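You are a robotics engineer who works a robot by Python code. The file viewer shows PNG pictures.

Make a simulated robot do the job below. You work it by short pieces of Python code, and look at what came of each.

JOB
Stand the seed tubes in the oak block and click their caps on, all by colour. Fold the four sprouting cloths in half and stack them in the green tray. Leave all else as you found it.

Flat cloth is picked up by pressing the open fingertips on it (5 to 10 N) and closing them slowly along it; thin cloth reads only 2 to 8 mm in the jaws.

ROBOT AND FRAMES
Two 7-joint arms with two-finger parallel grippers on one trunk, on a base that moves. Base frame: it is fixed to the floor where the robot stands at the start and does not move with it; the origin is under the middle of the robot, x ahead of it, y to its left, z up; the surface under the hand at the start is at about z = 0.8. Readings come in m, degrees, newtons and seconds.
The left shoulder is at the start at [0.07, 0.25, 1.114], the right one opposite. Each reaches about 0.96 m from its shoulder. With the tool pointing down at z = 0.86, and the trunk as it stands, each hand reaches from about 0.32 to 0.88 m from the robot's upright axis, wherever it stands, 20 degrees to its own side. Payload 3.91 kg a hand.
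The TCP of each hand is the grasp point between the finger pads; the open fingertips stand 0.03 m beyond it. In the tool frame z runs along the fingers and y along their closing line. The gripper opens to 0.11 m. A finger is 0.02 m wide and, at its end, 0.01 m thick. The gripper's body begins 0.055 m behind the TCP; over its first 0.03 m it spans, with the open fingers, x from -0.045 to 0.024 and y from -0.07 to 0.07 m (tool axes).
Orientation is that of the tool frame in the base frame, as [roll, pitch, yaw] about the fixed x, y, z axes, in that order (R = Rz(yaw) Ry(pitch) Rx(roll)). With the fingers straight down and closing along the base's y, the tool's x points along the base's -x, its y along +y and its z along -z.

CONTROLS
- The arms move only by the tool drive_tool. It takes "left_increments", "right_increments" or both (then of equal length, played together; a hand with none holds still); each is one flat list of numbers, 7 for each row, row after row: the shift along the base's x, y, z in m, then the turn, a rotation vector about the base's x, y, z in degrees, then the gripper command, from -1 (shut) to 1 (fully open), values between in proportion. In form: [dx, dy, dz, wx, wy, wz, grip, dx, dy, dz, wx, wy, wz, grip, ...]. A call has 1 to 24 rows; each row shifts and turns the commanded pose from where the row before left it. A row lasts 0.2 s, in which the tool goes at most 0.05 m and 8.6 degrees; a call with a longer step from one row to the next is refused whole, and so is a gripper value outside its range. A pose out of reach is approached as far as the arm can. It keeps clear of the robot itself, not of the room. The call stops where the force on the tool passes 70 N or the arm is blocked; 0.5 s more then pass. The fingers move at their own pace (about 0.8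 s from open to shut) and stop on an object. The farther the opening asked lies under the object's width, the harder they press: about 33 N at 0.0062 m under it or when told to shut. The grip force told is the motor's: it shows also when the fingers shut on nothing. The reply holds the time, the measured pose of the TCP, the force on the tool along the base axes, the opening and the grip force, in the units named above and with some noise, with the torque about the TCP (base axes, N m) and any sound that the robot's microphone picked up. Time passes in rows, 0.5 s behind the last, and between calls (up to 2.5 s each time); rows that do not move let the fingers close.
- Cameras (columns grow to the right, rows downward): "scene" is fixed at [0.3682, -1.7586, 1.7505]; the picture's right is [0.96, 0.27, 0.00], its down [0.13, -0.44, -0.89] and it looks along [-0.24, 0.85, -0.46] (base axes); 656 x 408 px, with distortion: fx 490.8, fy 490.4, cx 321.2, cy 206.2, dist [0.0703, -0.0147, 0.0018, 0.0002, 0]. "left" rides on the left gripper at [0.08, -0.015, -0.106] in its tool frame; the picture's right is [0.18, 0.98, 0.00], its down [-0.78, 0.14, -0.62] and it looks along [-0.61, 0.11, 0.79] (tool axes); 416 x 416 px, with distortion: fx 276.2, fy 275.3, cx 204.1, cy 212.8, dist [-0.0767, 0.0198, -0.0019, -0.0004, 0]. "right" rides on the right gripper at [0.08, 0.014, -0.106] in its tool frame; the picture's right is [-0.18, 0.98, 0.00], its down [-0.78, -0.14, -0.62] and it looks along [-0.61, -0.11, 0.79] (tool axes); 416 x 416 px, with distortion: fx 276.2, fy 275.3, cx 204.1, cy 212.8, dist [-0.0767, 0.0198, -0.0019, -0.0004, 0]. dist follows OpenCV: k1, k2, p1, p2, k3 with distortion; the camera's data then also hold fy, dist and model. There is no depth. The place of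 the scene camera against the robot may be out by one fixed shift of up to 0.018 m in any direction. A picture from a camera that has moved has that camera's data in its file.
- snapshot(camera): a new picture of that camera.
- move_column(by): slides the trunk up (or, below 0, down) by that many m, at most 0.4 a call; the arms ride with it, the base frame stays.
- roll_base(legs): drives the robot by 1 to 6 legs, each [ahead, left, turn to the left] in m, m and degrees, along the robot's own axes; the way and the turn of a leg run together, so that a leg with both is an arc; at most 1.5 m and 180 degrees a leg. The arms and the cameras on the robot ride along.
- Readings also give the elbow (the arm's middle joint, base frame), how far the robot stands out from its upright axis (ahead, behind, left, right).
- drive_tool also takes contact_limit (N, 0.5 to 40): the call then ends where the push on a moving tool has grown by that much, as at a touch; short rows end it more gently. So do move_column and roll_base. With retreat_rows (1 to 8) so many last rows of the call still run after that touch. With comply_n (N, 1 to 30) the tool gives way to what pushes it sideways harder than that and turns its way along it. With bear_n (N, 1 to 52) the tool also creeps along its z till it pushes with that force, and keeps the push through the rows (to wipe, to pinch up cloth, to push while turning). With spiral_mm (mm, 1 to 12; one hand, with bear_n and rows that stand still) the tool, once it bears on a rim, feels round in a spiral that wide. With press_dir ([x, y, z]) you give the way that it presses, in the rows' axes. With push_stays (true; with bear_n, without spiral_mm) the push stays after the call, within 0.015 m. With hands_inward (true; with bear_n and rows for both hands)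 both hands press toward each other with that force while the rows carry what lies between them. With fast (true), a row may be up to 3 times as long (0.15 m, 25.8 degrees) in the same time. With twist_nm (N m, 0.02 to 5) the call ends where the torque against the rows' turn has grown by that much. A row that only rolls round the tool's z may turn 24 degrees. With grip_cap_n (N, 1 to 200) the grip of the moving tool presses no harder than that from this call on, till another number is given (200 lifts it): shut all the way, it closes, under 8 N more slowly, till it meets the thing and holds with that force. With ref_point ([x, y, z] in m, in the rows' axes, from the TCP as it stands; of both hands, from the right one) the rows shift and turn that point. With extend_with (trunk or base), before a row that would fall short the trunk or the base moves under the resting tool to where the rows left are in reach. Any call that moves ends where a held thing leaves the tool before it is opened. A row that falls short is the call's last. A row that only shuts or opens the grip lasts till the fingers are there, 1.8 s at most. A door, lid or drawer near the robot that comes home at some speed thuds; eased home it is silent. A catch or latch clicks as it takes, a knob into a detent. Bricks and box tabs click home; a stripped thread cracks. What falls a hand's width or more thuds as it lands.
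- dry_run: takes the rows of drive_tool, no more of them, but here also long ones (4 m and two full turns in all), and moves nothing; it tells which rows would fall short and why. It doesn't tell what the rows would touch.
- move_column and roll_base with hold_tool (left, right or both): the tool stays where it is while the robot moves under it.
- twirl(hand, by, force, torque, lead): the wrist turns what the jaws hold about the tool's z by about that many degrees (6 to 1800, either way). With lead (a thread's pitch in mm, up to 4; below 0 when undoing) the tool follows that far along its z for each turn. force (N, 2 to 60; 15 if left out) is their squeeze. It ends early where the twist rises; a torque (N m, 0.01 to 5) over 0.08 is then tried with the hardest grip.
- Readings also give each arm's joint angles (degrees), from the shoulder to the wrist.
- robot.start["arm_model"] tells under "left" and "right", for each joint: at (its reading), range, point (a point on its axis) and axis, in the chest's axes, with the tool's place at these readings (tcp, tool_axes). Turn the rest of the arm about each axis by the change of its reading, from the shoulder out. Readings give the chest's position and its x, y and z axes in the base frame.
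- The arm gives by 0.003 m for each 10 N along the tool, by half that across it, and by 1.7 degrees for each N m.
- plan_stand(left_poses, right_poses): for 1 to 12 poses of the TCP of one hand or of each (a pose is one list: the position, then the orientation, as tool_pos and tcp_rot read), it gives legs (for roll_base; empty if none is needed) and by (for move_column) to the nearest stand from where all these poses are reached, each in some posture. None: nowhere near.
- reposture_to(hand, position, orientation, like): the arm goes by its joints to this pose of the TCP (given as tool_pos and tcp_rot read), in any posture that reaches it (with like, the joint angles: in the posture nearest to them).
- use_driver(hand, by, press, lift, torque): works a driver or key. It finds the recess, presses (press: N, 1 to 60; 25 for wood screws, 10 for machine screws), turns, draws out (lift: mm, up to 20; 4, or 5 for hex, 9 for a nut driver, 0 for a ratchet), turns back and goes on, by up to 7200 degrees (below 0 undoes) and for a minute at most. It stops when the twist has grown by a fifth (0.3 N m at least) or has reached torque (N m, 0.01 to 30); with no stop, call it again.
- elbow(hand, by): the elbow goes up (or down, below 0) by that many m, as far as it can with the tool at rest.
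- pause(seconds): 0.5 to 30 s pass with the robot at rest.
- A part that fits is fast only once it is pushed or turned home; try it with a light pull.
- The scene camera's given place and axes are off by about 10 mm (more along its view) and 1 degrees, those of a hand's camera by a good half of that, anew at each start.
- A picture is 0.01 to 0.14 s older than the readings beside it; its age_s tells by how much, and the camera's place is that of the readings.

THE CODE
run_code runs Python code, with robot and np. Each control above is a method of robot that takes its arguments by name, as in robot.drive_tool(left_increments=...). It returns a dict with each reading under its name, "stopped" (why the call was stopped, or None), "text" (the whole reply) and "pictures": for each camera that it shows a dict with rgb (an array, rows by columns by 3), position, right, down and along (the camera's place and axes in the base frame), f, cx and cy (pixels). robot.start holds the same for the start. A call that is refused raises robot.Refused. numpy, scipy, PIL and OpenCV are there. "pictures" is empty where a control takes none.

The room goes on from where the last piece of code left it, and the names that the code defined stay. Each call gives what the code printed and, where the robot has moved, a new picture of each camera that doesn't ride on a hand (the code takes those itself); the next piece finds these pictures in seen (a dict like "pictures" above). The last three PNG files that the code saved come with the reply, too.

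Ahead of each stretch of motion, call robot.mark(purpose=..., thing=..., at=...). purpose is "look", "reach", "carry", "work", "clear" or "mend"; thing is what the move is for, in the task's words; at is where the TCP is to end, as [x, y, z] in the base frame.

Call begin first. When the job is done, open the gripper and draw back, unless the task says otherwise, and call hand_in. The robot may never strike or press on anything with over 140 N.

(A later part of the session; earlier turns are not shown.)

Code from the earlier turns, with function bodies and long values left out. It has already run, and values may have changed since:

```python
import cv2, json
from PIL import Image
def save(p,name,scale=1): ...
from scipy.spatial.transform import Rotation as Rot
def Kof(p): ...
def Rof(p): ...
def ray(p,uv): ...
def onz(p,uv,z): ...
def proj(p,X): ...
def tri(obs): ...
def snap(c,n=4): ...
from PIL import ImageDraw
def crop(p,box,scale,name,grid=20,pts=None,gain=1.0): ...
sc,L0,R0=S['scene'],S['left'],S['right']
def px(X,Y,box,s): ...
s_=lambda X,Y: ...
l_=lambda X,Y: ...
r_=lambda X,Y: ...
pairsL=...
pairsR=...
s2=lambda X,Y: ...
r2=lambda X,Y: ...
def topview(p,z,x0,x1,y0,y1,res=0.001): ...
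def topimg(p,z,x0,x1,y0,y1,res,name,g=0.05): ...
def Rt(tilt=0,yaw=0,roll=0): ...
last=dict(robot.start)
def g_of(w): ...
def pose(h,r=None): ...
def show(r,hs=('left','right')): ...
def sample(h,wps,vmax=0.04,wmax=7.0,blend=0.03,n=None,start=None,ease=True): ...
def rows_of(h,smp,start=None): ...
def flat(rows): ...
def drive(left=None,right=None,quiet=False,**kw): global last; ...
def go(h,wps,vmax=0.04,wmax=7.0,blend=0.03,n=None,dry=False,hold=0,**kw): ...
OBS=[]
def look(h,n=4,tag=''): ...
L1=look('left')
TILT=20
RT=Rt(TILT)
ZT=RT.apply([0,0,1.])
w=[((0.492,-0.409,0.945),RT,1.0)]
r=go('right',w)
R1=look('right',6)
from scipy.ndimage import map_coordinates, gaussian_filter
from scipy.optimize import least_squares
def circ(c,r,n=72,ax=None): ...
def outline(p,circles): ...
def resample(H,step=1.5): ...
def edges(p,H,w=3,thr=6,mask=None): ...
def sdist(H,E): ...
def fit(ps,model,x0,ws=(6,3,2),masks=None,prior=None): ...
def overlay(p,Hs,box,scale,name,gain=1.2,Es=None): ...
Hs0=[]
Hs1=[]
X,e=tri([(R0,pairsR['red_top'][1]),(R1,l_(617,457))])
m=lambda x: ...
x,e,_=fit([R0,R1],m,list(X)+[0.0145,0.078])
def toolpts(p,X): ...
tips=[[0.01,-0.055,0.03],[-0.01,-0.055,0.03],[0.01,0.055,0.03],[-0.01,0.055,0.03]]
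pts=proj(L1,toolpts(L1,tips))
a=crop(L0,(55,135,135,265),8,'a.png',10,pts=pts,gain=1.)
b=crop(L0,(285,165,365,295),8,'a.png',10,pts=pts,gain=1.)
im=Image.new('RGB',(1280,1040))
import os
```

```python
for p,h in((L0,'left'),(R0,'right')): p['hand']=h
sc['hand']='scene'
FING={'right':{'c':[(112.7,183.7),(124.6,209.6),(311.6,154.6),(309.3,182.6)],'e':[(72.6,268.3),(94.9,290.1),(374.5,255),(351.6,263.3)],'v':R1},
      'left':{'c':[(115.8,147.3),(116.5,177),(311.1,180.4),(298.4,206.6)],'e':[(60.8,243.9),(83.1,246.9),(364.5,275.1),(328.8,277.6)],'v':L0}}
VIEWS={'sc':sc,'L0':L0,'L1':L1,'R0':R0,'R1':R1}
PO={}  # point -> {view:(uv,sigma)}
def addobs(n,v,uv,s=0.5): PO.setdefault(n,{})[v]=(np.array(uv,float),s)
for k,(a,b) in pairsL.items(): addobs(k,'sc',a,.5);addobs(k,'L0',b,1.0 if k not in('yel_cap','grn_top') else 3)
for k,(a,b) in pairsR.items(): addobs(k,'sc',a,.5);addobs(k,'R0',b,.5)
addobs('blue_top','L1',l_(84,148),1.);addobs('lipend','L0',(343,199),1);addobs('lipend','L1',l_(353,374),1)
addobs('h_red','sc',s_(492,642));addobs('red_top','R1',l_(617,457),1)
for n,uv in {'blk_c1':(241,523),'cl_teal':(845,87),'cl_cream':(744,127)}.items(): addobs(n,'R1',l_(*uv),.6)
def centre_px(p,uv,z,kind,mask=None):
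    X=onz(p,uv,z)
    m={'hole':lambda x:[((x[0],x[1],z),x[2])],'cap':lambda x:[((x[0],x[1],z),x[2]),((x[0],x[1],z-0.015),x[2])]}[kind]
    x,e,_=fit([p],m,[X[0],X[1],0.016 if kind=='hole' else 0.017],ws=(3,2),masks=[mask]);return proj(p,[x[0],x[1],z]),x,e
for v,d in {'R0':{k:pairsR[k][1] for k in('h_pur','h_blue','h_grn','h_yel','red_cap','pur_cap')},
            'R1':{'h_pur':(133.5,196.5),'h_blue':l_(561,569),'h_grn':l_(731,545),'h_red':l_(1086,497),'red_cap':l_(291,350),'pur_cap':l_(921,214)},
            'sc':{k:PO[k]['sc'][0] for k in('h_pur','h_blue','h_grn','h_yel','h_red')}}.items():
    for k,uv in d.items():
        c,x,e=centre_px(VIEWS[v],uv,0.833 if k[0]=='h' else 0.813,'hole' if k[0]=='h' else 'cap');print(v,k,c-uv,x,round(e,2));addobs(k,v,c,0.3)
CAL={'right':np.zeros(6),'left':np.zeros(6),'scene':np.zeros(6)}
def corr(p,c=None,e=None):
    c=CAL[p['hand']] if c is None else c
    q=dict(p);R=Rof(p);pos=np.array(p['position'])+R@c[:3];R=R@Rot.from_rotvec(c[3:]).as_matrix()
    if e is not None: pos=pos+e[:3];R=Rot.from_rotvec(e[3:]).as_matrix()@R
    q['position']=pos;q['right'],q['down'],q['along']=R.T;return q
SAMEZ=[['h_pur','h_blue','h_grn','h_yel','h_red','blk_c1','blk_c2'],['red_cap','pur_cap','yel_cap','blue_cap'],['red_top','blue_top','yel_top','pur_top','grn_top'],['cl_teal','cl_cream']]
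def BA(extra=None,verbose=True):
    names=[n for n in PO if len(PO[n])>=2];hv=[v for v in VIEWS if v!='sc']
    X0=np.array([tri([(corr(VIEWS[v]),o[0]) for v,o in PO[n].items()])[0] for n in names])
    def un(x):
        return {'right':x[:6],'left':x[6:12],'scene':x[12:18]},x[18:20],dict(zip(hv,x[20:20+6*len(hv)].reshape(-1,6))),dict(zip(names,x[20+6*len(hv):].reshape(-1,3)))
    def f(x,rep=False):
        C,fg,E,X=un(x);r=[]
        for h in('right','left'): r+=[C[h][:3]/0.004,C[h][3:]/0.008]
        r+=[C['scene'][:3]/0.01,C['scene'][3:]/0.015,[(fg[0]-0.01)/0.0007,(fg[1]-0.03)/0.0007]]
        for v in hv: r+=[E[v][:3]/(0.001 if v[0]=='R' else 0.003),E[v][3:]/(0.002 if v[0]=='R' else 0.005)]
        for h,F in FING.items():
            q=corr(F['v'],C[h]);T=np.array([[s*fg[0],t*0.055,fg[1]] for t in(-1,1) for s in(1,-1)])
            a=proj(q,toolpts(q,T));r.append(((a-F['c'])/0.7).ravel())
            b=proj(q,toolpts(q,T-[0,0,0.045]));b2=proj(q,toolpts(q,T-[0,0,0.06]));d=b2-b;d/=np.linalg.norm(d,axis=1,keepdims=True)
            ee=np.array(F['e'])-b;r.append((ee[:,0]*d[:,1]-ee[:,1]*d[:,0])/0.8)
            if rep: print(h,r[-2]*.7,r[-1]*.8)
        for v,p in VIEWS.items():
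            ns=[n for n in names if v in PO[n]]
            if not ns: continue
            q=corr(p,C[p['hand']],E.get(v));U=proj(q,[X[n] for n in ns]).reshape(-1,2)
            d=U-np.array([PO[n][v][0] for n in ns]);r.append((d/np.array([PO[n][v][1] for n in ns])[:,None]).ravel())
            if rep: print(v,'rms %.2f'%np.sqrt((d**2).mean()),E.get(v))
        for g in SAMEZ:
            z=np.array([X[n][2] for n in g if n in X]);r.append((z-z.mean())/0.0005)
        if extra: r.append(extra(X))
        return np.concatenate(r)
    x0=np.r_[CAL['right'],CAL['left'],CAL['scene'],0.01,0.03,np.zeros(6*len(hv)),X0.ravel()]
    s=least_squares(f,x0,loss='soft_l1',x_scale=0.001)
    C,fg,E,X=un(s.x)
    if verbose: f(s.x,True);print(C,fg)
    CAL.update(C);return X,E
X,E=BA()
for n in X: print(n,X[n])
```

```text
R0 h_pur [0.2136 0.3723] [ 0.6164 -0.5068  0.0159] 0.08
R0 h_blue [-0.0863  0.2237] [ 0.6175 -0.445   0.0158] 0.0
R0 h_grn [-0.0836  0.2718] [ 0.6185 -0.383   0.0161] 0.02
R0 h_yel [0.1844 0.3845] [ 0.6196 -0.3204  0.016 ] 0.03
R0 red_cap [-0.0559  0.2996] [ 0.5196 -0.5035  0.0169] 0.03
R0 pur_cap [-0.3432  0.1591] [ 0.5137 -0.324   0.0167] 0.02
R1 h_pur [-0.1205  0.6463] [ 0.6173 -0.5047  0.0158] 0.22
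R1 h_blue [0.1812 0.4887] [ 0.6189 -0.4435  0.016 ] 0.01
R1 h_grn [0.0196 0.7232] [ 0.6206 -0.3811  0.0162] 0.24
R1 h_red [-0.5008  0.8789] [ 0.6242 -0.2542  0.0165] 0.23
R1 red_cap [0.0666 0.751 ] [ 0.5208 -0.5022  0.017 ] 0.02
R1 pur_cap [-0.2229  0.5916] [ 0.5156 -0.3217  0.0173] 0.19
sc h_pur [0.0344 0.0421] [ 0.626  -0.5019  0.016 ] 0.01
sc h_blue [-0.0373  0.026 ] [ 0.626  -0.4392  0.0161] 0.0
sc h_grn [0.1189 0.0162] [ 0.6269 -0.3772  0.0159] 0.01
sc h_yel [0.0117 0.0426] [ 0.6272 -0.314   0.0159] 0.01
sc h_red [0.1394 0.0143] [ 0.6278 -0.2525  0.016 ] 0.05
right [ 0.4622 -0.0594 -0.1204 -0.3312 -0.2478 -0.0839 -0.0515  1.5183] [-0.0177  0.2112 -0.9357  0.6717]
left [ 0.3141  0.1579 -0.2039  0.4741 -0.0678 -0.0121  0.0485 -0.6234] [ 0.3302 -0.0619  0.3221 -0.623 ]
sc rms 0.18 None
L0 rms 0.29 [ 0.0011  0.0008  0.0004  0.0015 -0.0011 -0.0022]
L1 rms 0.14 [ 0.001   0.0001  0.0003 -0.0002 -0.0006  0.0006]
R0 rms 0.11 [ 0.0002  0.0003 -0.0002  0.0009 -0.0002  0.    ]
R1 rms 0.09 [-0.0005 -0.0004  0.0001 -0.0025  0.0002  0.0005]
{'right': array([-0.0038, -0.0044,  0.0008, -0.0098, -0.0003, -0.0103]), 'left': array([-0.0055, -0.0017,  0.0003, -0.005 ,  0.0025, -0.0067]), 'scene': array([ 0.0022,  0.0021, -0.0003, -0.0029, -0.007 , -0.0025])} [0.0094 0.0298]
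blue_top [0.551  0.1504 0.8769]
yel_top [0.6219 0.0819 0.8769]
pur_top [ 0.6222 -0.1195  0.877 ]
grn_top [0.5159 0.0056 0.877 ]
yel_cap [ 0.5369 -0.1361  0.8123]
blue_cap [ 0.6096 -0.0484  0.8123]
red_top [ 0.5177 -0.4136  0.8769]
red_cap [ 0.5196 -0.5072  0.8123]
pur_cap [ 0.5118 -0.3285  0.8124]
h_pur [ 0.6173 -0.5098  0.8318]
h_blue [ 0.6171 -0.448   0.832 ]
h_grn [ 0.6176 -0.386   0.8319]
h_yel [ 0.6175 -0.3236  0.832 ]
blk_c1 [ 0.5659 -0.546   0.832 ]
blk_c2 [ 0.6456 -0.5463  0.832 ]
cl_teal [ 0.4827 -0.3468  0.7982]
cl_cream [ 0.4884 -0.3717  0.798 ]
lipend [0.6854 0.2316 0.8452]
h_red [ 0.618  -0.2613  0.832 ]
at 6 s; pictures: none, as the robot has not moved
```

```python
ZB=0.7972
HOLE={k:X['h_'+k[:4] if k=='blue' else 'h_'+{'red':'red','yellow':'yel','green':'grn','purple':'pur'}[k]].copy() for k in('red','yellow','green','blue','purple')}
TUBE={'red':X['red_top'],'blue':X['blue_top'],'yellow':X['yel_top'],'purple':X['pur_top'],'green':X['grn_top']}
CAP={'red':X['red_cap'],'purple':X['pur_cap'],'yellow':X['yel_cap'],'blue':X['blue_cap'],'green':onz(corr(L0,e=E['L0']),l_(790,109),0.8123)}
print(CAP)
q=corr(R1,e=E['R1'])
m=lambda x:[((x[0],x[1],ZB+0.0795),x[2]-0.0012),((x[0],x[1],ZB+0.065),x[2]),((x[0],x[1],x[3]),x[2])]
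x,e,Es=fit([q,corr(R0,e=E['R0'])],m,[0.5177,-0.4136,0.015,ZB],ws=(2,1.5));print(x,e)
overlay(q,[outline(q,m(x))],(160,55,250,175),9,'r.png',Es=Es[:1])
crop(L1,(0,0,80,80),10,'l.png',10)
```

```text
{'red': array([ 0.5196, -0.5072,  0.8123]), 'purple': array([ 0.5118, -0.3285,  0.8124]), 'yellow': array([ 0.5369, -0.1361,  0.8123]), 'blue': array([ 0.6096, -0.0484,  0.8123]), 'green': array([0.528 , 0.0746, 0.8123])}
[ 0.5166 -0.4135  0.015   0.8016] 0.15764961294016058
at 6 s; pictures: r.png, l.png
```

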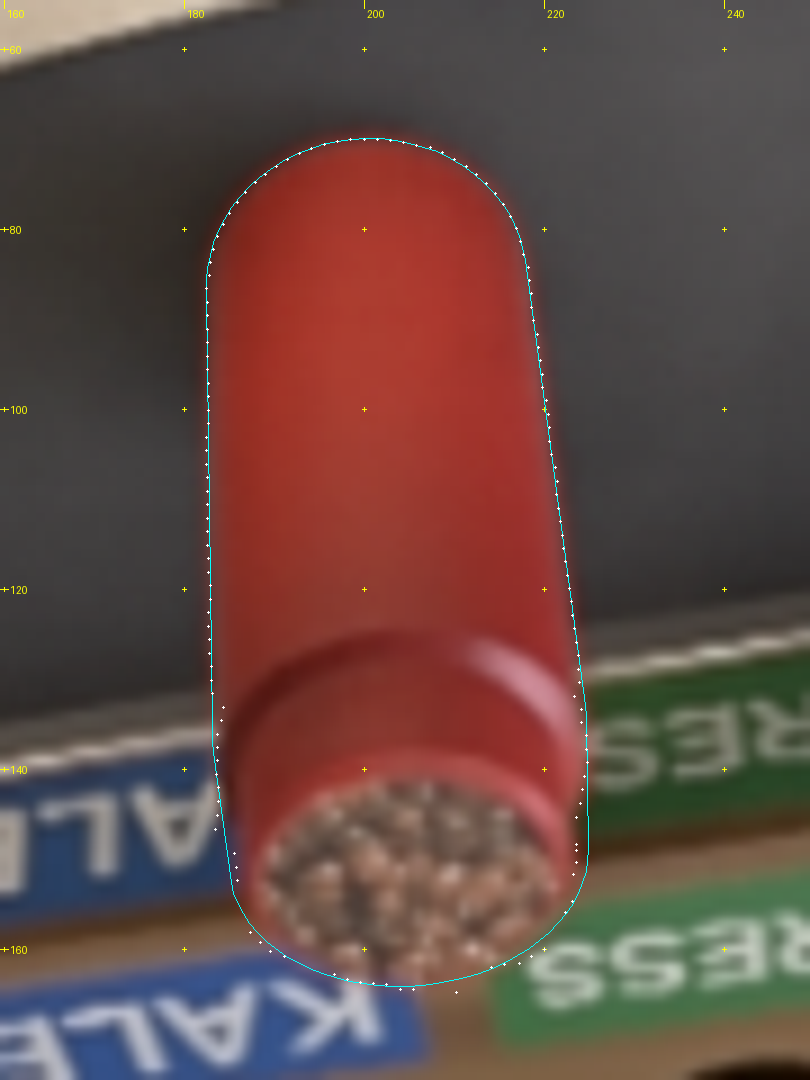

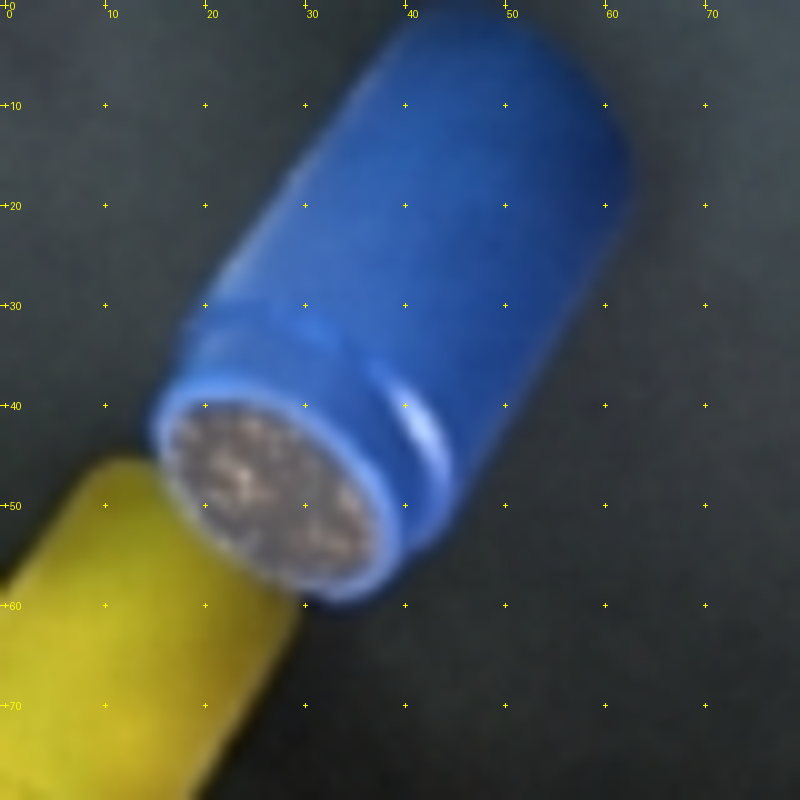

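```python
TUBE['red']=np.array([0.5170,-0.4135,0.877])
def tube_tcp(xy,zg=0.856): return np.array([xy[0],xy[1],zg])-0.018*ZT
t=tube_tcp(TUBE['red'])
robot.mark(purpose='reach',thing='red seed tube',at=list(t))
r=go('right',[(t-0.03*ZT,RT,g_of(0.065)),(t,RT,g_of(0.052))],vmax=0.02)
print(t)
R2=look('right',4);q=corr(R2)
def tube_m(x,zb=None):
    zb=ZB if zb is None else zb
    return [((x[0],x[1],zb+0.0795),0.0132),((x[0],x[1],zb+0.064),0.015),((x[0],x[1],zb+0.0044),0.015)]
overlay(q,[outline(q,tube_m(TUBE['red']))]+[outline(q,[(c,0.016)]) for c in HOLE.values()],(0,60,416,320),3,'r.png')
```

```text
t 7.2 stopped: None
  right [ 0.5109 -0.4138  0.8728] tilt 19.8 roll -0.2 yaw 0.0 F [0.3, -0.3, 0.9] T [0.05, 0.07, 0.01] w 0.052 gf 0.0
   right joints allow a turn about the tool's z of : [300.0, -40.0]
[ 0.5108 -0.4135  0.8729]
at 7 s; pictures: scene, r.png
```

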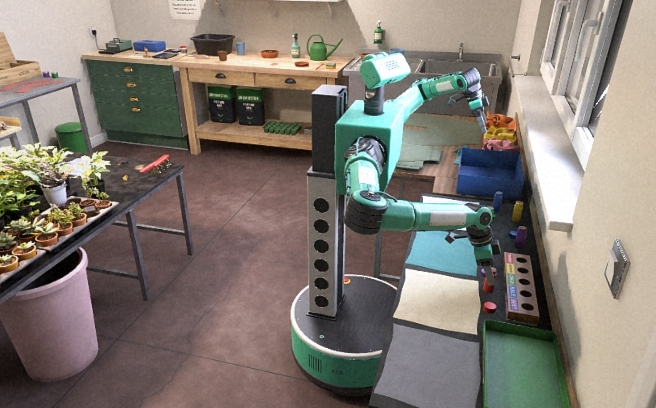

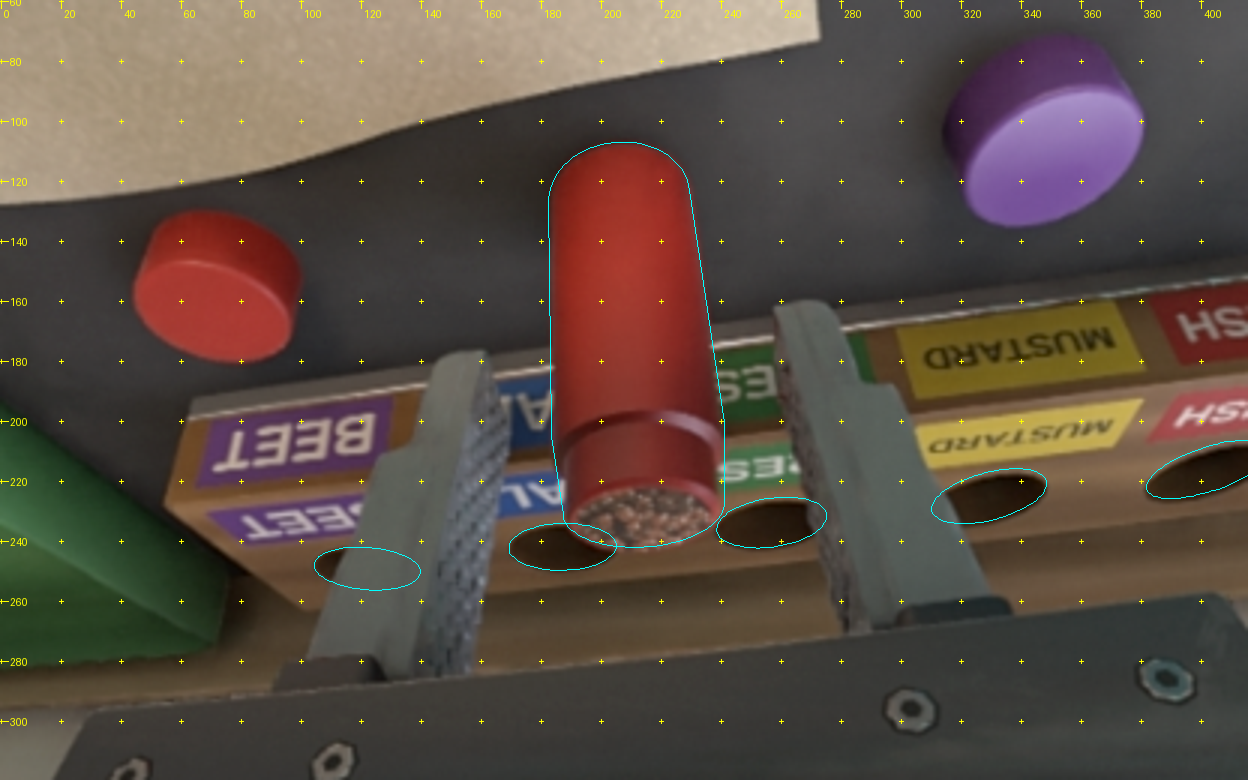

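```python
r=drive(right=[[0,0,0,0,0,0,-1]],grip_cap_n=15)
R3=look('right',3)
pg,Rg=pose('right')
ht=tube_tcp(HOLE['red'])
robot.mark(purpose='carry',thing='red seed tube',at=list(ht+[0,0,0.003]))
r=go('right',[(pg+[0,0,0.06],RT),(ht+[-0.02,-0.01,0.062],RT),(ht+[0,0,0.05],RT)],vmax=0.035)
R4=look('right',4);q=corr(R4)
p,Rr=pose('right')
zb=ZB+p[2]-pg[2];xy=p[:2]+TUBE['red'][:2]-pg[:2]
overlay(q,[outline(q,tube_m(xy,zb))]+[outline(q,[(c,0.016)]) for c in HOLE.values()],(0,40,416,320),3,'r.png')
```

```text
t 9.0 stopped: None
  right [ 0.5105 -0.4136  0.8733] tilt 19.8 roll -0.0 yaw 0.1 F [0.3, -0.3, 1.0] T [0.04, 0.08, 0.01] w 0.0291 gf 12.5
   left_mean force : [0.14, -0.34, -0.01]
   right_mean force : [0.31, -0.23, 0.92]
   right joints allow a turn about the tool's z of : [300.0, -40.0]
t 11.4 stopped: None
  right [ 0.6123 -0.2603  0.9227] tilt 20.2 roll -0.2 yaw -0.1 F [0.2, -0.4, 0.9] T [0.05, 0.08, 0.01] w 0.0291 gf 12.6
   right joints allow a turn about the tool's z of : [290.0, -50.0]
at 11 s; pictures: scene, r.png
```

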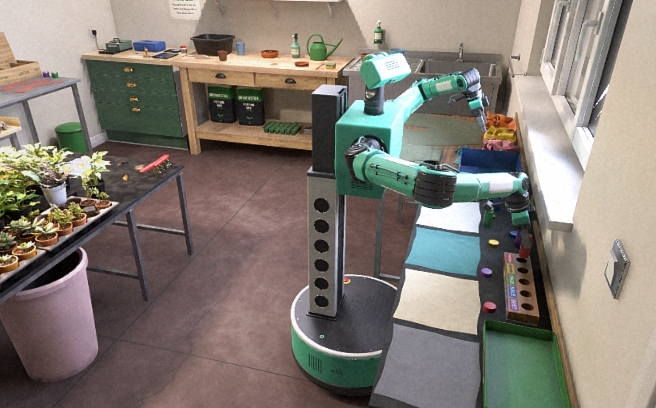

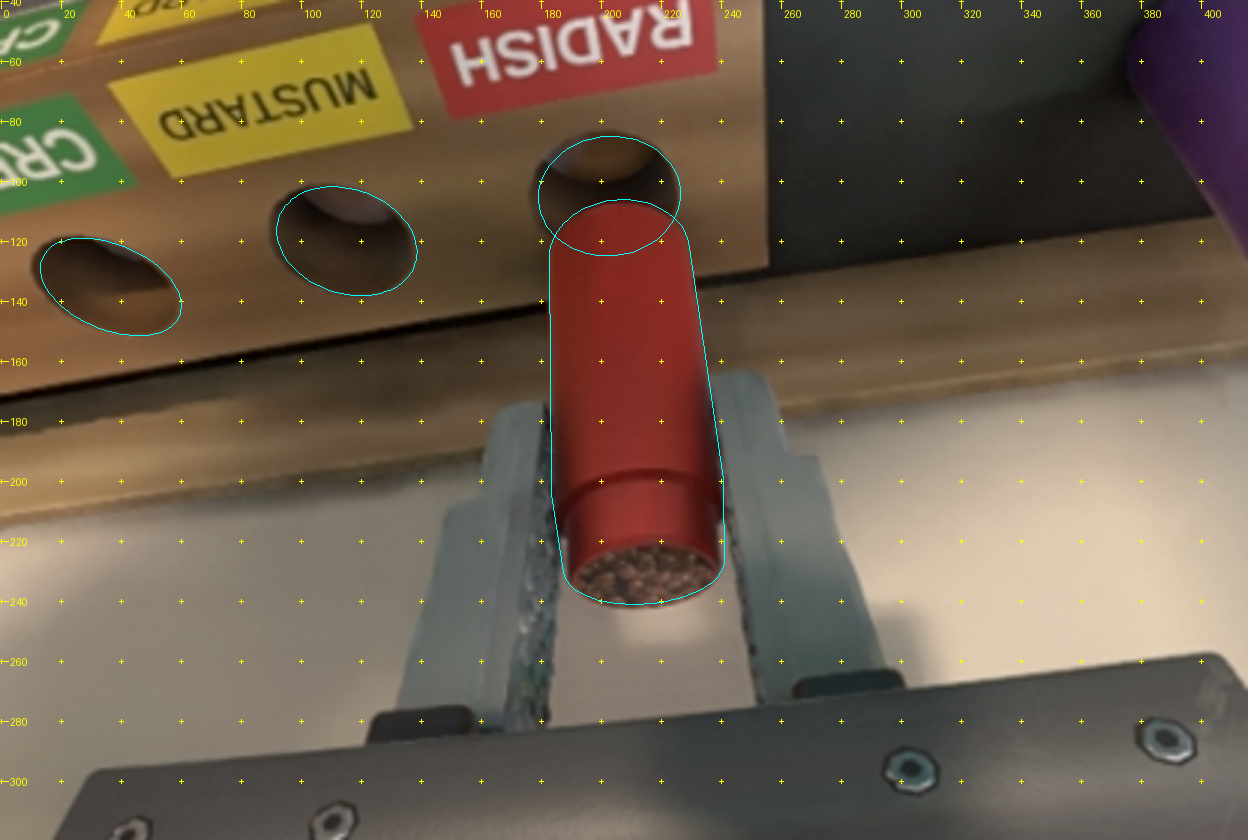

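```python
def hole_fit(q,keys,occl=(),z=0.832,ws=(4,2)):
    out={}
    def mask(E):
        ok=np.ones(len(E),bool)
        for H in occl: ok&=sdist(H,E)>3
        return ok
    for k in keys:
        m=lambda x:[((x[0],x[1],z),0.016)]
        try:
            x,e,Es=fit([q],m,HOLE[k][:2],ws=ws,masks=[mask]);out[k]=(x,e,Es[0])
        except Exception as ex: print(k,ex)
    return out
def held_fit(q,xy,zb):
    m=lambda x:tube_m(x,zb)
    top=proj(q,[xy[0],xy[1],zb+0.035])[1]
    x,e,Es=fit([q],m,xy,ws=(3,2),masks=[lambda E:(E[:,1]<165)|(E[:,1]>228)]);return x,e,Es[0]
xt,e,Et=held_fit(q,xy,zb);print('tube',xt,e,xt-xy,'off from tcp',xt-p[:2])
H=outline(q,tube_m(xt,zb))
hf=hole_fit(q,['red','yellow','green'],[H])
for k,(x,e,_) in hf.items(): print(k,x,x-HOLE[k][:2],e)
overlay(q,[H]+[outline(q,[((x[0],x[1],0.832),0.016)]) for x,_,_ in hf.values()],(0,70,260,250),5,'r.png',Es=[Et]+[v[2] for v in hf.values()],gain=1.5)
```

```text
tube [ 0.6195 -0.2604] 0.22590459668215052 [ 0.0007 -0.0002] off from tcp [ 0.0072 -0.0001]
red [ 0.6165 -0.2624] [-0.0016 -0.0011] 0.2741779392077957
yellow [ 0.6167 -0.3248] [-0.0008 -0.0012] 0.39081392295060813
green [ 0.6167 -0.387 ] [-0.0008 -0.001 ] 0.3039129836256622
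at 11 s; pictures: r.png
```

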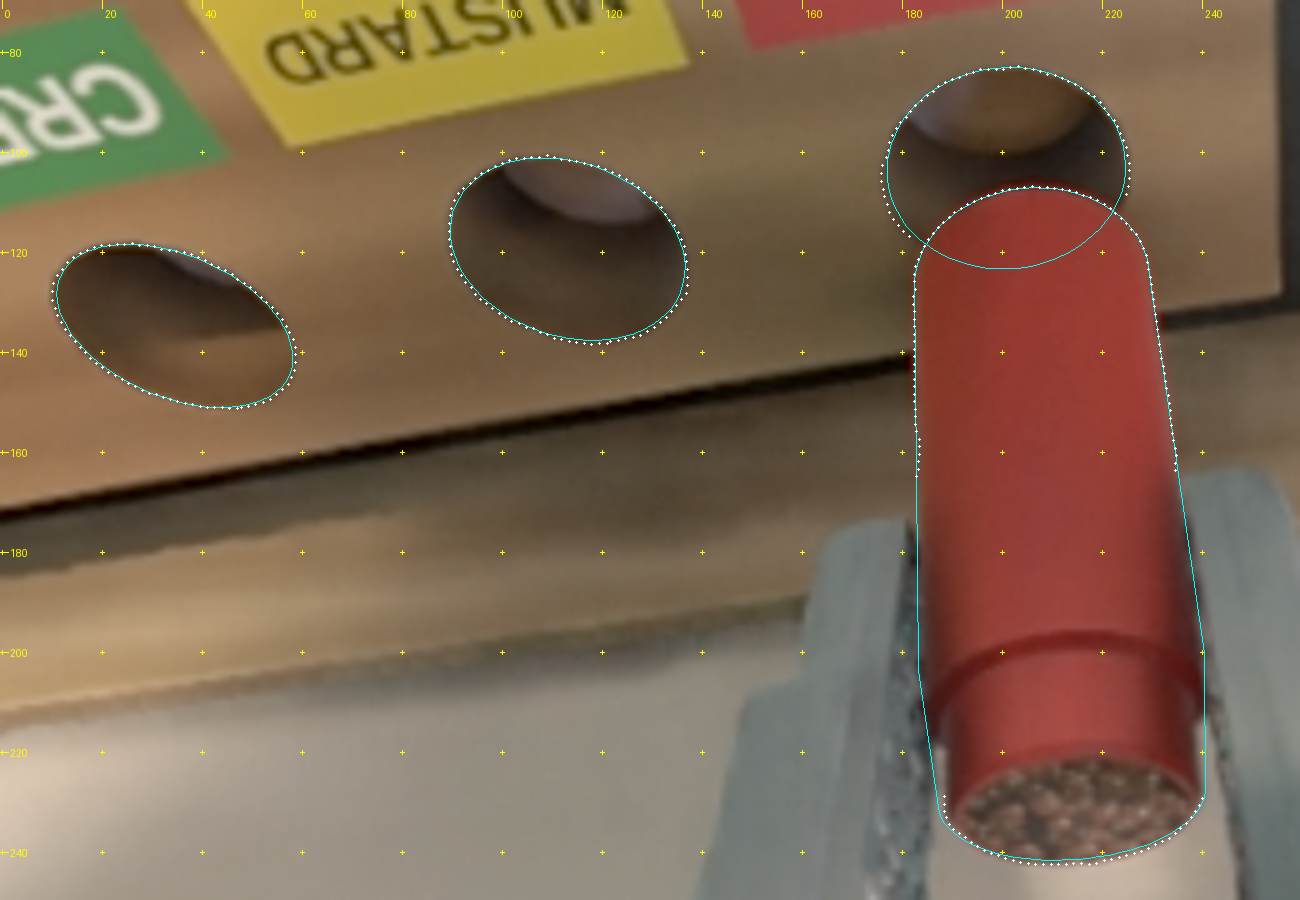

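```python
for zf in (0.797,0.802,0.807,0.812): print(zf,proj(q,[0.6168+0.0165,-0.2624,zf]))
for k in HOLE: HOLE[k][:2]+=[-0.0008,-0.001]
HOLE['red'][:2]=[0.6168,-0.2624]
d=np.array([-0.0023,-0.002])
rows=[[d[0],d[1],-0.006,0,0,0,-1]]+[[0,0,-0.005,0,0,0,-1]]*7+[[0,0,-0.003,0,0,0,-1]]*3
r=drive(right=rows,contact_limit=5)
print('tube base z',ZB+pose('right')[0][2]-pg[2])
R5=look('right',2);crop(R5,(0,40,416,320),3,'r.png',gain=1.3)
```

```text
0.797 [202.5589  94.2228]
0.802 [202.8553  98.1141]
0.807 [203.1596 102.111 ]
0.812 [203.472  106.2175]
t 14.1 stopped: stopped in row 11 (right hand): the force on the tool changed by as much as was asked; the commanded pose now lies on the row's line, as far along as the tool got
  right [ 0.61   -0.2625  0.8812] tilt 20.2 roll -0.2 yaw 0.0 F [0.4, -0.3, 0.6] T [0.04, 0.08, 0.01] w 0.0289 gf 12.3
   right joints allow a turn about the tool's z of : [290.0, -60.0]
   stopped in row 11 (right hand) : the force on the tool changed by as much as was asked; the commanded pose now lies on the row's line, as far along as the tool got
tube base z 0.8050999999999999
at 14 s; pictures: scene, r.png
```

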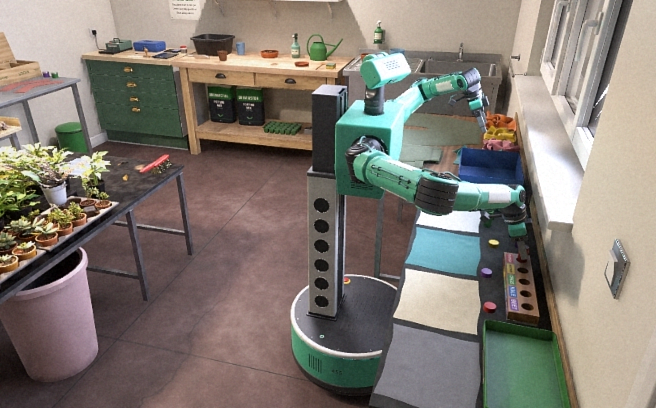

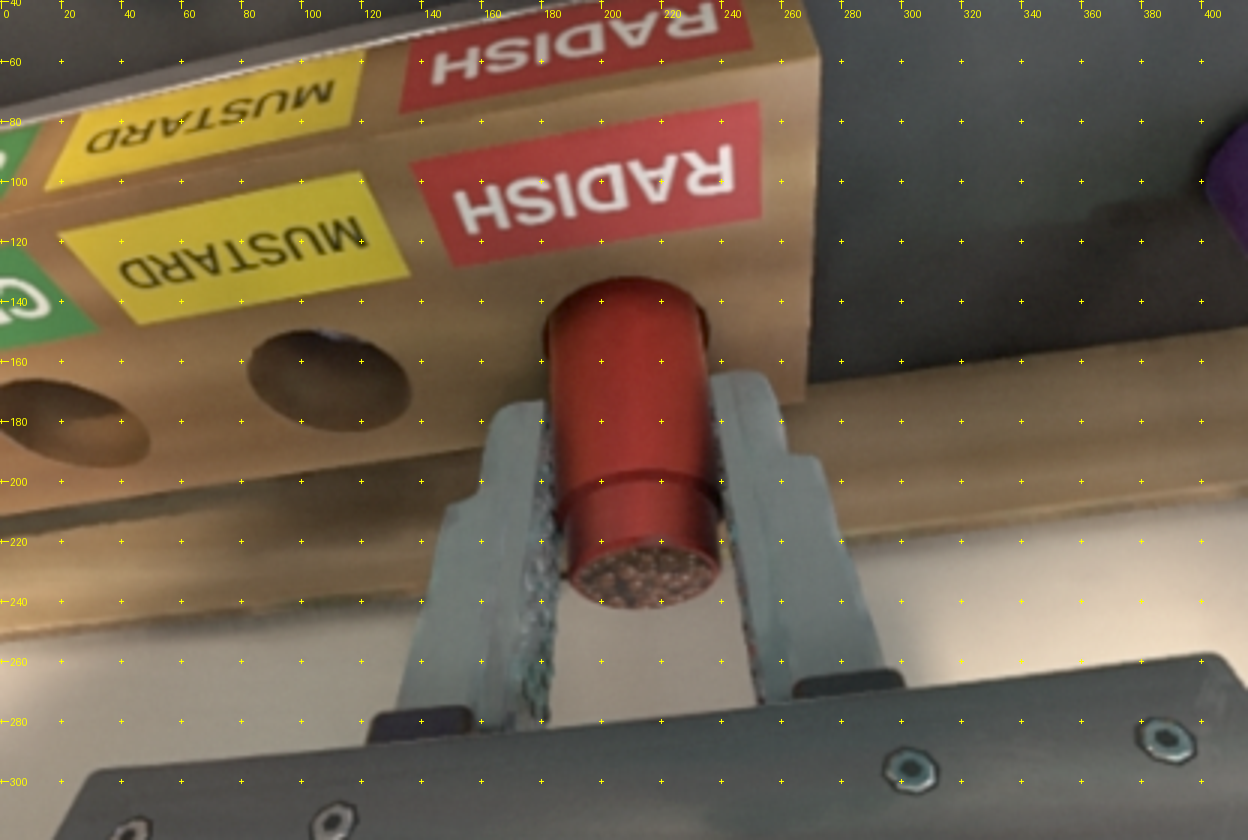

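```python
ZF=0.805
def pregrasp(k): return tube_tcp(TUBE[k])+np.array([-0.022,0,0.066])
def release_to(k_prev,target,thing,g_end,via=None,w_open=0.05):
    p,_=pose('right')
    robot.mark(purpose='clear',thing=k_prev,at=list(p+[-0.02,0,0.06]))
    drive(right=[[0,0,0,0,0,0,g_of(w_open)]],quiet=True)
    robot.mark(purpose='reach',thing=thing,at=list(target))
    wps=[(p+[-0.02,0,0.065],RT,g_of(w_open))]+(via or [])+[(target,RT,g_end)]
    return go('right',wps,blend=0.025)
def see_tube(k):
    P=look('right',4);q=corr(P)
    x,e,Es=fit([q],tube_m,TUBE[k][:2],ws=(8,4,2))
    print(k,'tube',x,'shift',x-TUBE[k][:2],'err',e,len(Es[0]))
    overlay(q,[outline(q,tube_m(x))],(0,20,416,300),3,'r.png',Es=Es,gain=1.3)
    return x
r=release_to('red seed tube',pregrasp('purple'),'purple seed tube',g_of(0.07))
xk=see_tube('purple')
```

```text
t 17.5 stopped: None
  right [ 0.5934 -0.1209  0.9386] tilt 20.0 roll 0.2 yaw -0.0 F [0.4, -0.5, 0.5] T [0.06, 0.07, 0.02] w 0.071 gf 0.1
   right joints allow a turn about the tool's z of : [280.0, -70.0]
purple tube [ 0.6193 -0.12  ] shift [-0.0029 -0.0005] err 0.21884417211524906 153
at 17 s; pictures: scene, r.png
```

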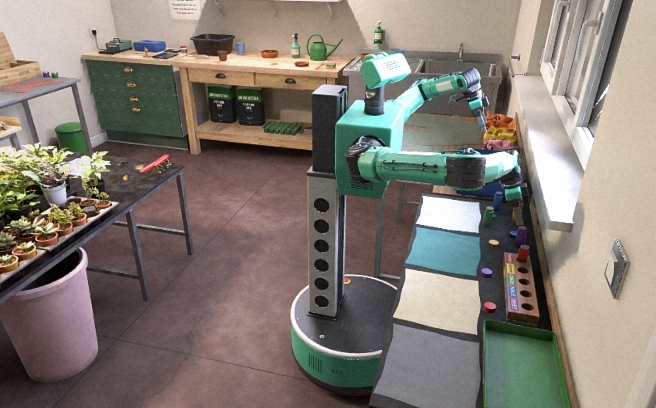

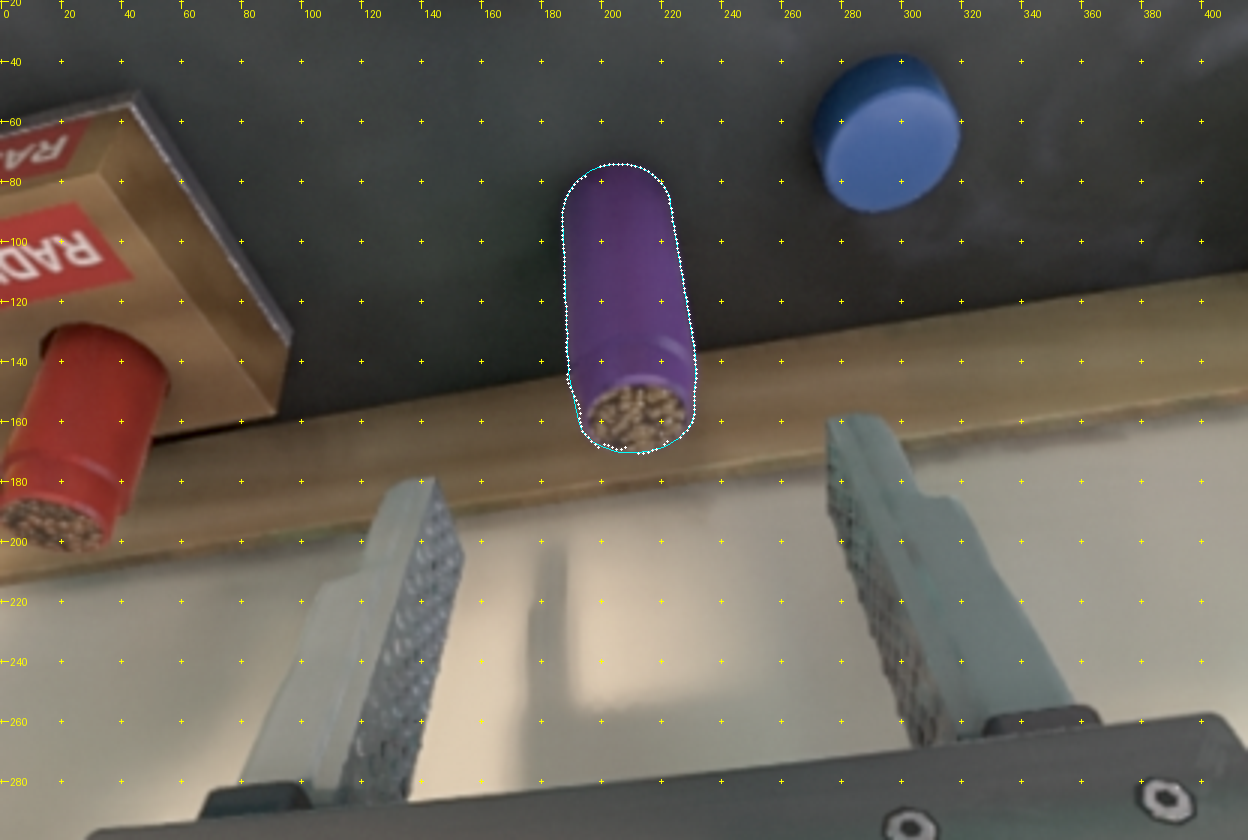

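```python
HELD={}
def grab_tube(k,xk):
    TUBE[k][:2]=xk
    t=tube_tcp(xk)
    robot.mark(purpose='reach',thing=k+' seed tube',at=list(t))
    rows=rows_of('right',sample('right',[(t-0.03*ZT,RT,g_of(0.06)),(t,RT,g_of(0.05))],vmax=0.02))
    rows+=[[0]*6+[g_of(0.05)],[0]*6+[-1]]
    r=drive(right=rows,grip_cap_n=15)
    HELD['pg']=pose('right')[0];HELD['xy']=np.array(xk)
    return r['stopped'] is None and 0.026<r['right_width']<0.032
def carry_tube(k,vias):
    pg=HELD['pg'];ht=tube_tcp(HOLE[k])
    robot.mark(purpose='carry',thing=k+' seed tube',at=list(ht+[0,0,0.008]))
    return go('right',[(v,RT) for v in vias]+[(ht+[0,0,0.05],RT)],vmax=0.04,blend=0.04)
def see_hole(k,others):
    P=look('right',4);q=corr(P);p,_=pose('right');pg=HELD['pg']
    zb=ZB+p[2]-pg[2];xy=p[:2]+[0.0065,0]
    xt,e,Et=held_fit(q,xy,zb);print('tube',xt,e,'off from tcp',xt-p[:2])
    H=outline(q,tube_m(xt,zb));out={}
    for kk in [k]+others:
        m=lambda x:[((x[0],x[1],0.832),0.0164)]
        x,e,Es=fit([q],m,HOLE[kk][:2],ws=(5,3,2),masks=[lambda E:sdist(H,E)>3]);out[kk]=(x,e,Es[0]);print(kk,x,x-HOLE[kk][:2],e)
    overlay(q,[H]+[outline(q,[((x[0],x[1],0.832),0.0164)]) for x,_,_ in out.values()],(40,40,376,260),4,'r.png',Es=[Et]+[v[2] for v in out.values()],gain=1.4)
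    d=out[k][0]-xt;print('correction',d);HELD['hole']=out[k][0]
    return d
if grab_tube('purple',xk):
    pg=HELD['pg']
    r=carry_tube('purple',[pg+[-0.015,0,0.06],(0.555,-0.21,0.945),(0.555,-0.33,0.945),(0.60,-0.49,0.94)])
    d=see_hole('purple',['blue'])
```

```text
t 20.4 stopped: None
  right [ 0.6134 -0.1193  0.8725] tilt 20.0 roll -0.3 yaw -0.2 F [0.3, -1.0, 2.8] T [-0.02, 0.08, 0.01] w 0.0289 gf 12.5
   left_mean force : [0.01, -0.34, 0.16]
   right_mean force : [0.21, -0.32, 1.07]
   right joints allow a turn about the tool's z of : [310.0, -70.0]
t 24.4 stopped: None
  right [ 0.61   -0.5108  0.9226] tilt 20.3 roll 0.2 yaw 0.1 F [0.4, -0.3, 0.6] T [0.04, 0.09, 0.0] w 0.0289 gf 12.3
   right joints allow a turn about the tool's z of : [320.0, -10.0]
tube [ 0.6163 -0.5103] 0.2241355133643695 off from tcp [0.0063 0.0005]
purple [ 0.6218 -0.5083] [0.0053 0.0025] 0.04120354395082466
blue [ 0.6136 -0.4503] [-0.0027 -0.0013] 0.4759474199579392
correction [0.0056 0.002 ]
at 24 s; pictures: scene, r.png
```

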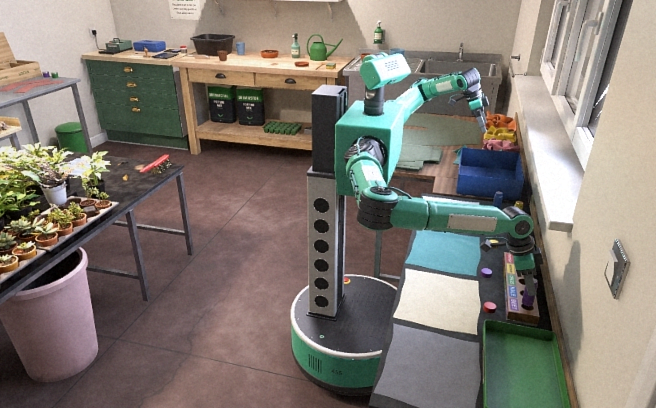

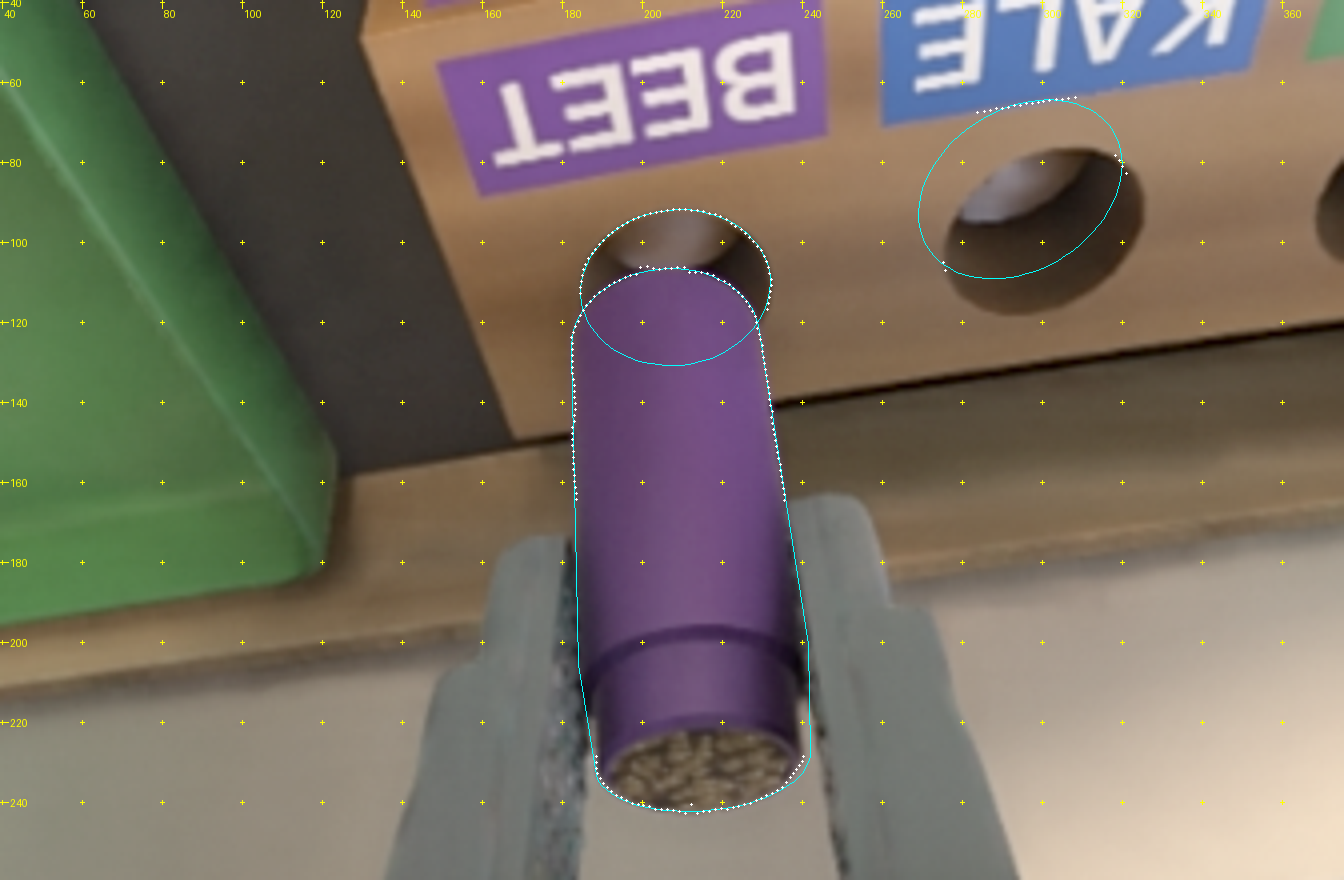

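```python
q=corr(OBS[-1]);p,_=pose('right');zb=ZB+p[2]-HELD['pg'][2]
H=outline(q,tube_m([0.6163,-0.5103],zb))
def holes_fit(q,keys,H,init):
    # common shift (x,y,z) for several holes of known spacing
    Es=[]
    for k in keys:
        m=lambda x:[((x[0],x[1],0.832),0.0164)]
        x,e,E_=fit([q],m,HOLE[k][:2]+init,ws=(3,2),masks=[lambda E:sdist(H,E)>3]);Es.append(E_[0]);print(k,x,x-HOLE[k][:2],round(e,2),len(E_[0]))
    f=lambda x:np.concatenate([sdist(outline(q,[(HOLE[k]+x[:3],x[3])]),E) for k,E in zip(keys,Es)])
    s=least_squares(f,np.r_[init,0,0.0164],loss='cauchy',f_scale=0.5,x_scale=0.001);return s.x
print(holes_fit(q,['purple','blue'],H,np.array([0.005,0.0025])))
q4=corr(R4);H4=outline(q4,tube_m([0.6195,-0.2604],ZB+0.0494))
print(holes_fit(q4,['red','yellow','green'],H4,np.array([0.0,0.0])))
s1=snap('scene',6)
a=crop(sc,(490,240,550,335),8,'s.png',10,gain=1.3);b=crop(s1,(490,240,550,335),8,'s.png',10,gain=1.3)
im=Image.new('RGB',(960,760));im.paste(a,(0,0));im.paste(b,(480,0));im.save('s.png')
print(last['right_joint angles'],last['chest position'],last['robot x, y, heading'])
```

```text
purple [ 0.6219 -0.5083] [0.0054 0.0025] 0.01 51
blue [ 0.6224 -0.4455] [0.0061 0.0036] 0.38 95
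[0.0037 0.0026 0.003  0.0164]
red [ 0.6169 -0.2625] [ 0.0001 -0.0001] 0.24 61
yellow [ 0.617  -0.3248] [ 0.0002 -0.0002] 0.04 90
green [ 0.6168 -0.3871] [ 0.0001 -0.0001] 0.03 86
[ 0.0001 -0.0001  0.0002  0.0164]
[112.6, 73.6, -119.1, 97.4, -92.9, 63.1, -155.8] [0.003, -0.0006, 1.111] [0.0002, 0.0014, 0.2]
at 24 s; pictures: s.png
```

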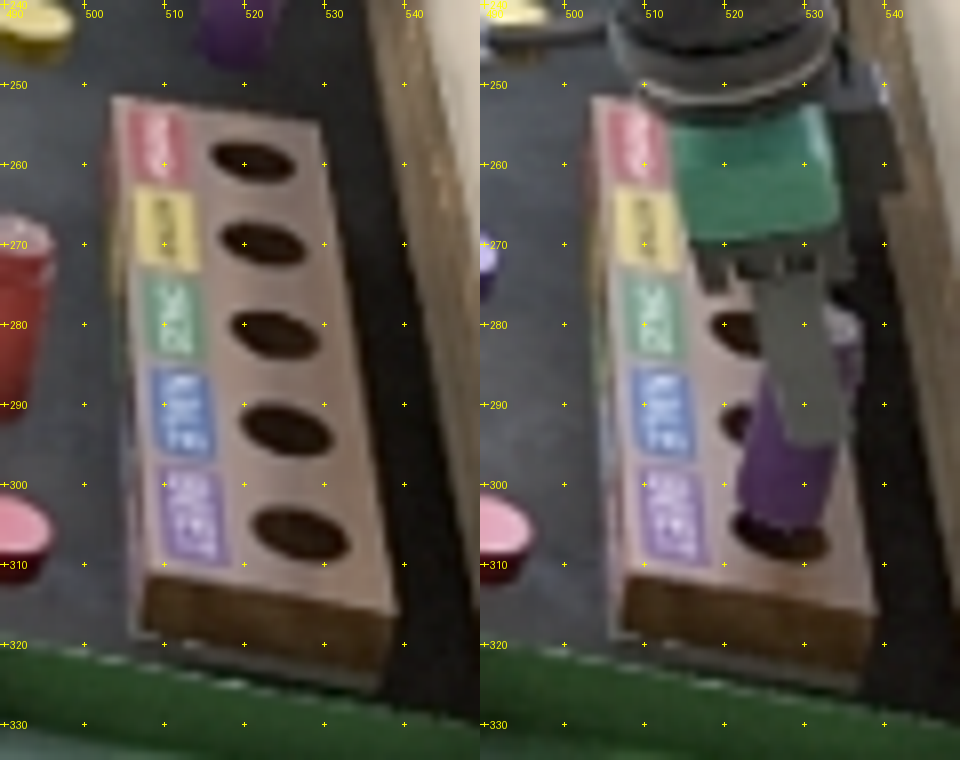

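```python
s1['hand']='scene';qs=corr(s1)
m=lambda x:tube_m([x[0],-0.5128],x[1])
x,e,Es=fit([qs],m,[0.612,0.846],ws=(1.5,1.5),masks=[lambda E:(E[:,1]>295)|(E[:,0]<524.5)&(E[:,1]>288)]);print(x,e,'hole',X['h_pur'])
overlay(qs,[outline(qs,m(x)),outline(qs,[(X['h_pur'],0.0164)])],(505,270,545,320),18,'s.png',Es=Es,gain=1.5)
print(OBS[-1]['Rtool'].inv().apply(OBS[-1]['position']-OBS[-1]['tcp']))
```

```text
[0.6144 0.8439] 0.14956303079311617 hole [ 0.6173 -0.5098  0.8318]
[ 0.0799  0.0145 -0.1055]
at 24 s; pictures: s.png
```

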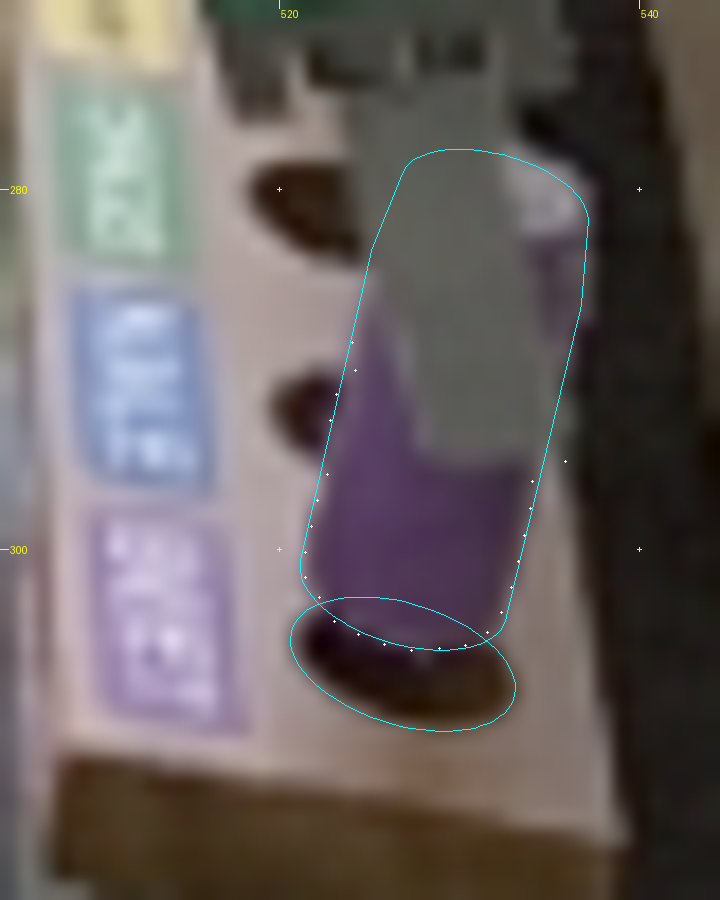

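```python
SEAT={}
def insert(k,d):
    p0,_=pose('right')
    rows=[[d[0],d[1],-0.004,0,0,0,-1]]+[[0,0,-0.005,0,0,0,-1]]*6+[[0,0,-0.003,0,0,0,-1]]*4
    r=drive(right=rows,contact_limit=5)
    p,_=pose('right');zb=ZB+p[2]-HELD['pg'][2];print('tube base z',zb)
    SEAT[k]={'tcp':p,'zb':zb,'xy':p[:2]+[0.0066,0]}
    return zb<0.812
SEAT['red']={'tcp':R5['tcp'],'zb':0.8051,'xy':R5['tcp'][:2]+[0.0068,0]}
if insert('purple',[0.0035,0.0021]):
    look('right',2)
    r=release_to('purple seed tube',pregrasp('green'),'green seed tube',g_of(0.07),via=[((0.54,-0.40,0.96),RT,g_of(0.07))])
    xk=see_tube('green')
```

```text
t 27.2 stopped: stopped in row 11 (right hand): the force on the tool changed by as much as was asked; the commanded pose now lies on the row's line, as far along as the tool got
  right [ 0.6136 -0.5083  0.8816] tilt 20.3 roll 0.2 yaw 0.1 F [0.4, 0.0, 1.4] T [0.03, 0.03, 0.0] w 0.0289 gf 12.5
   right joints allow a turn about the tool's z of : [320.0, -10.0]
   stopped in row 11 (right hand) : the force on the tool changed by as much as was asked; the commanded pose now lies on the row's line, as far along as the tool got
tube base z 0.8063
t 32.3 stopped: None
  right [0.4887 0.0055 0.9392] tilt 19.9 roll -0.3 yaw -0.0 F [0.5, -0.1, 0.9] T [0.02, 0.1, 0.0] w 0.0697 gf 0.2
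   right joints allow a turn about the tool's z of : [260.0, -90.0]
green tube [0.5108 0.001 ] shift [-0.0051 -0.0046] err 0.26343396283282083 161
at 32 s; pictures: scene, r.png
```

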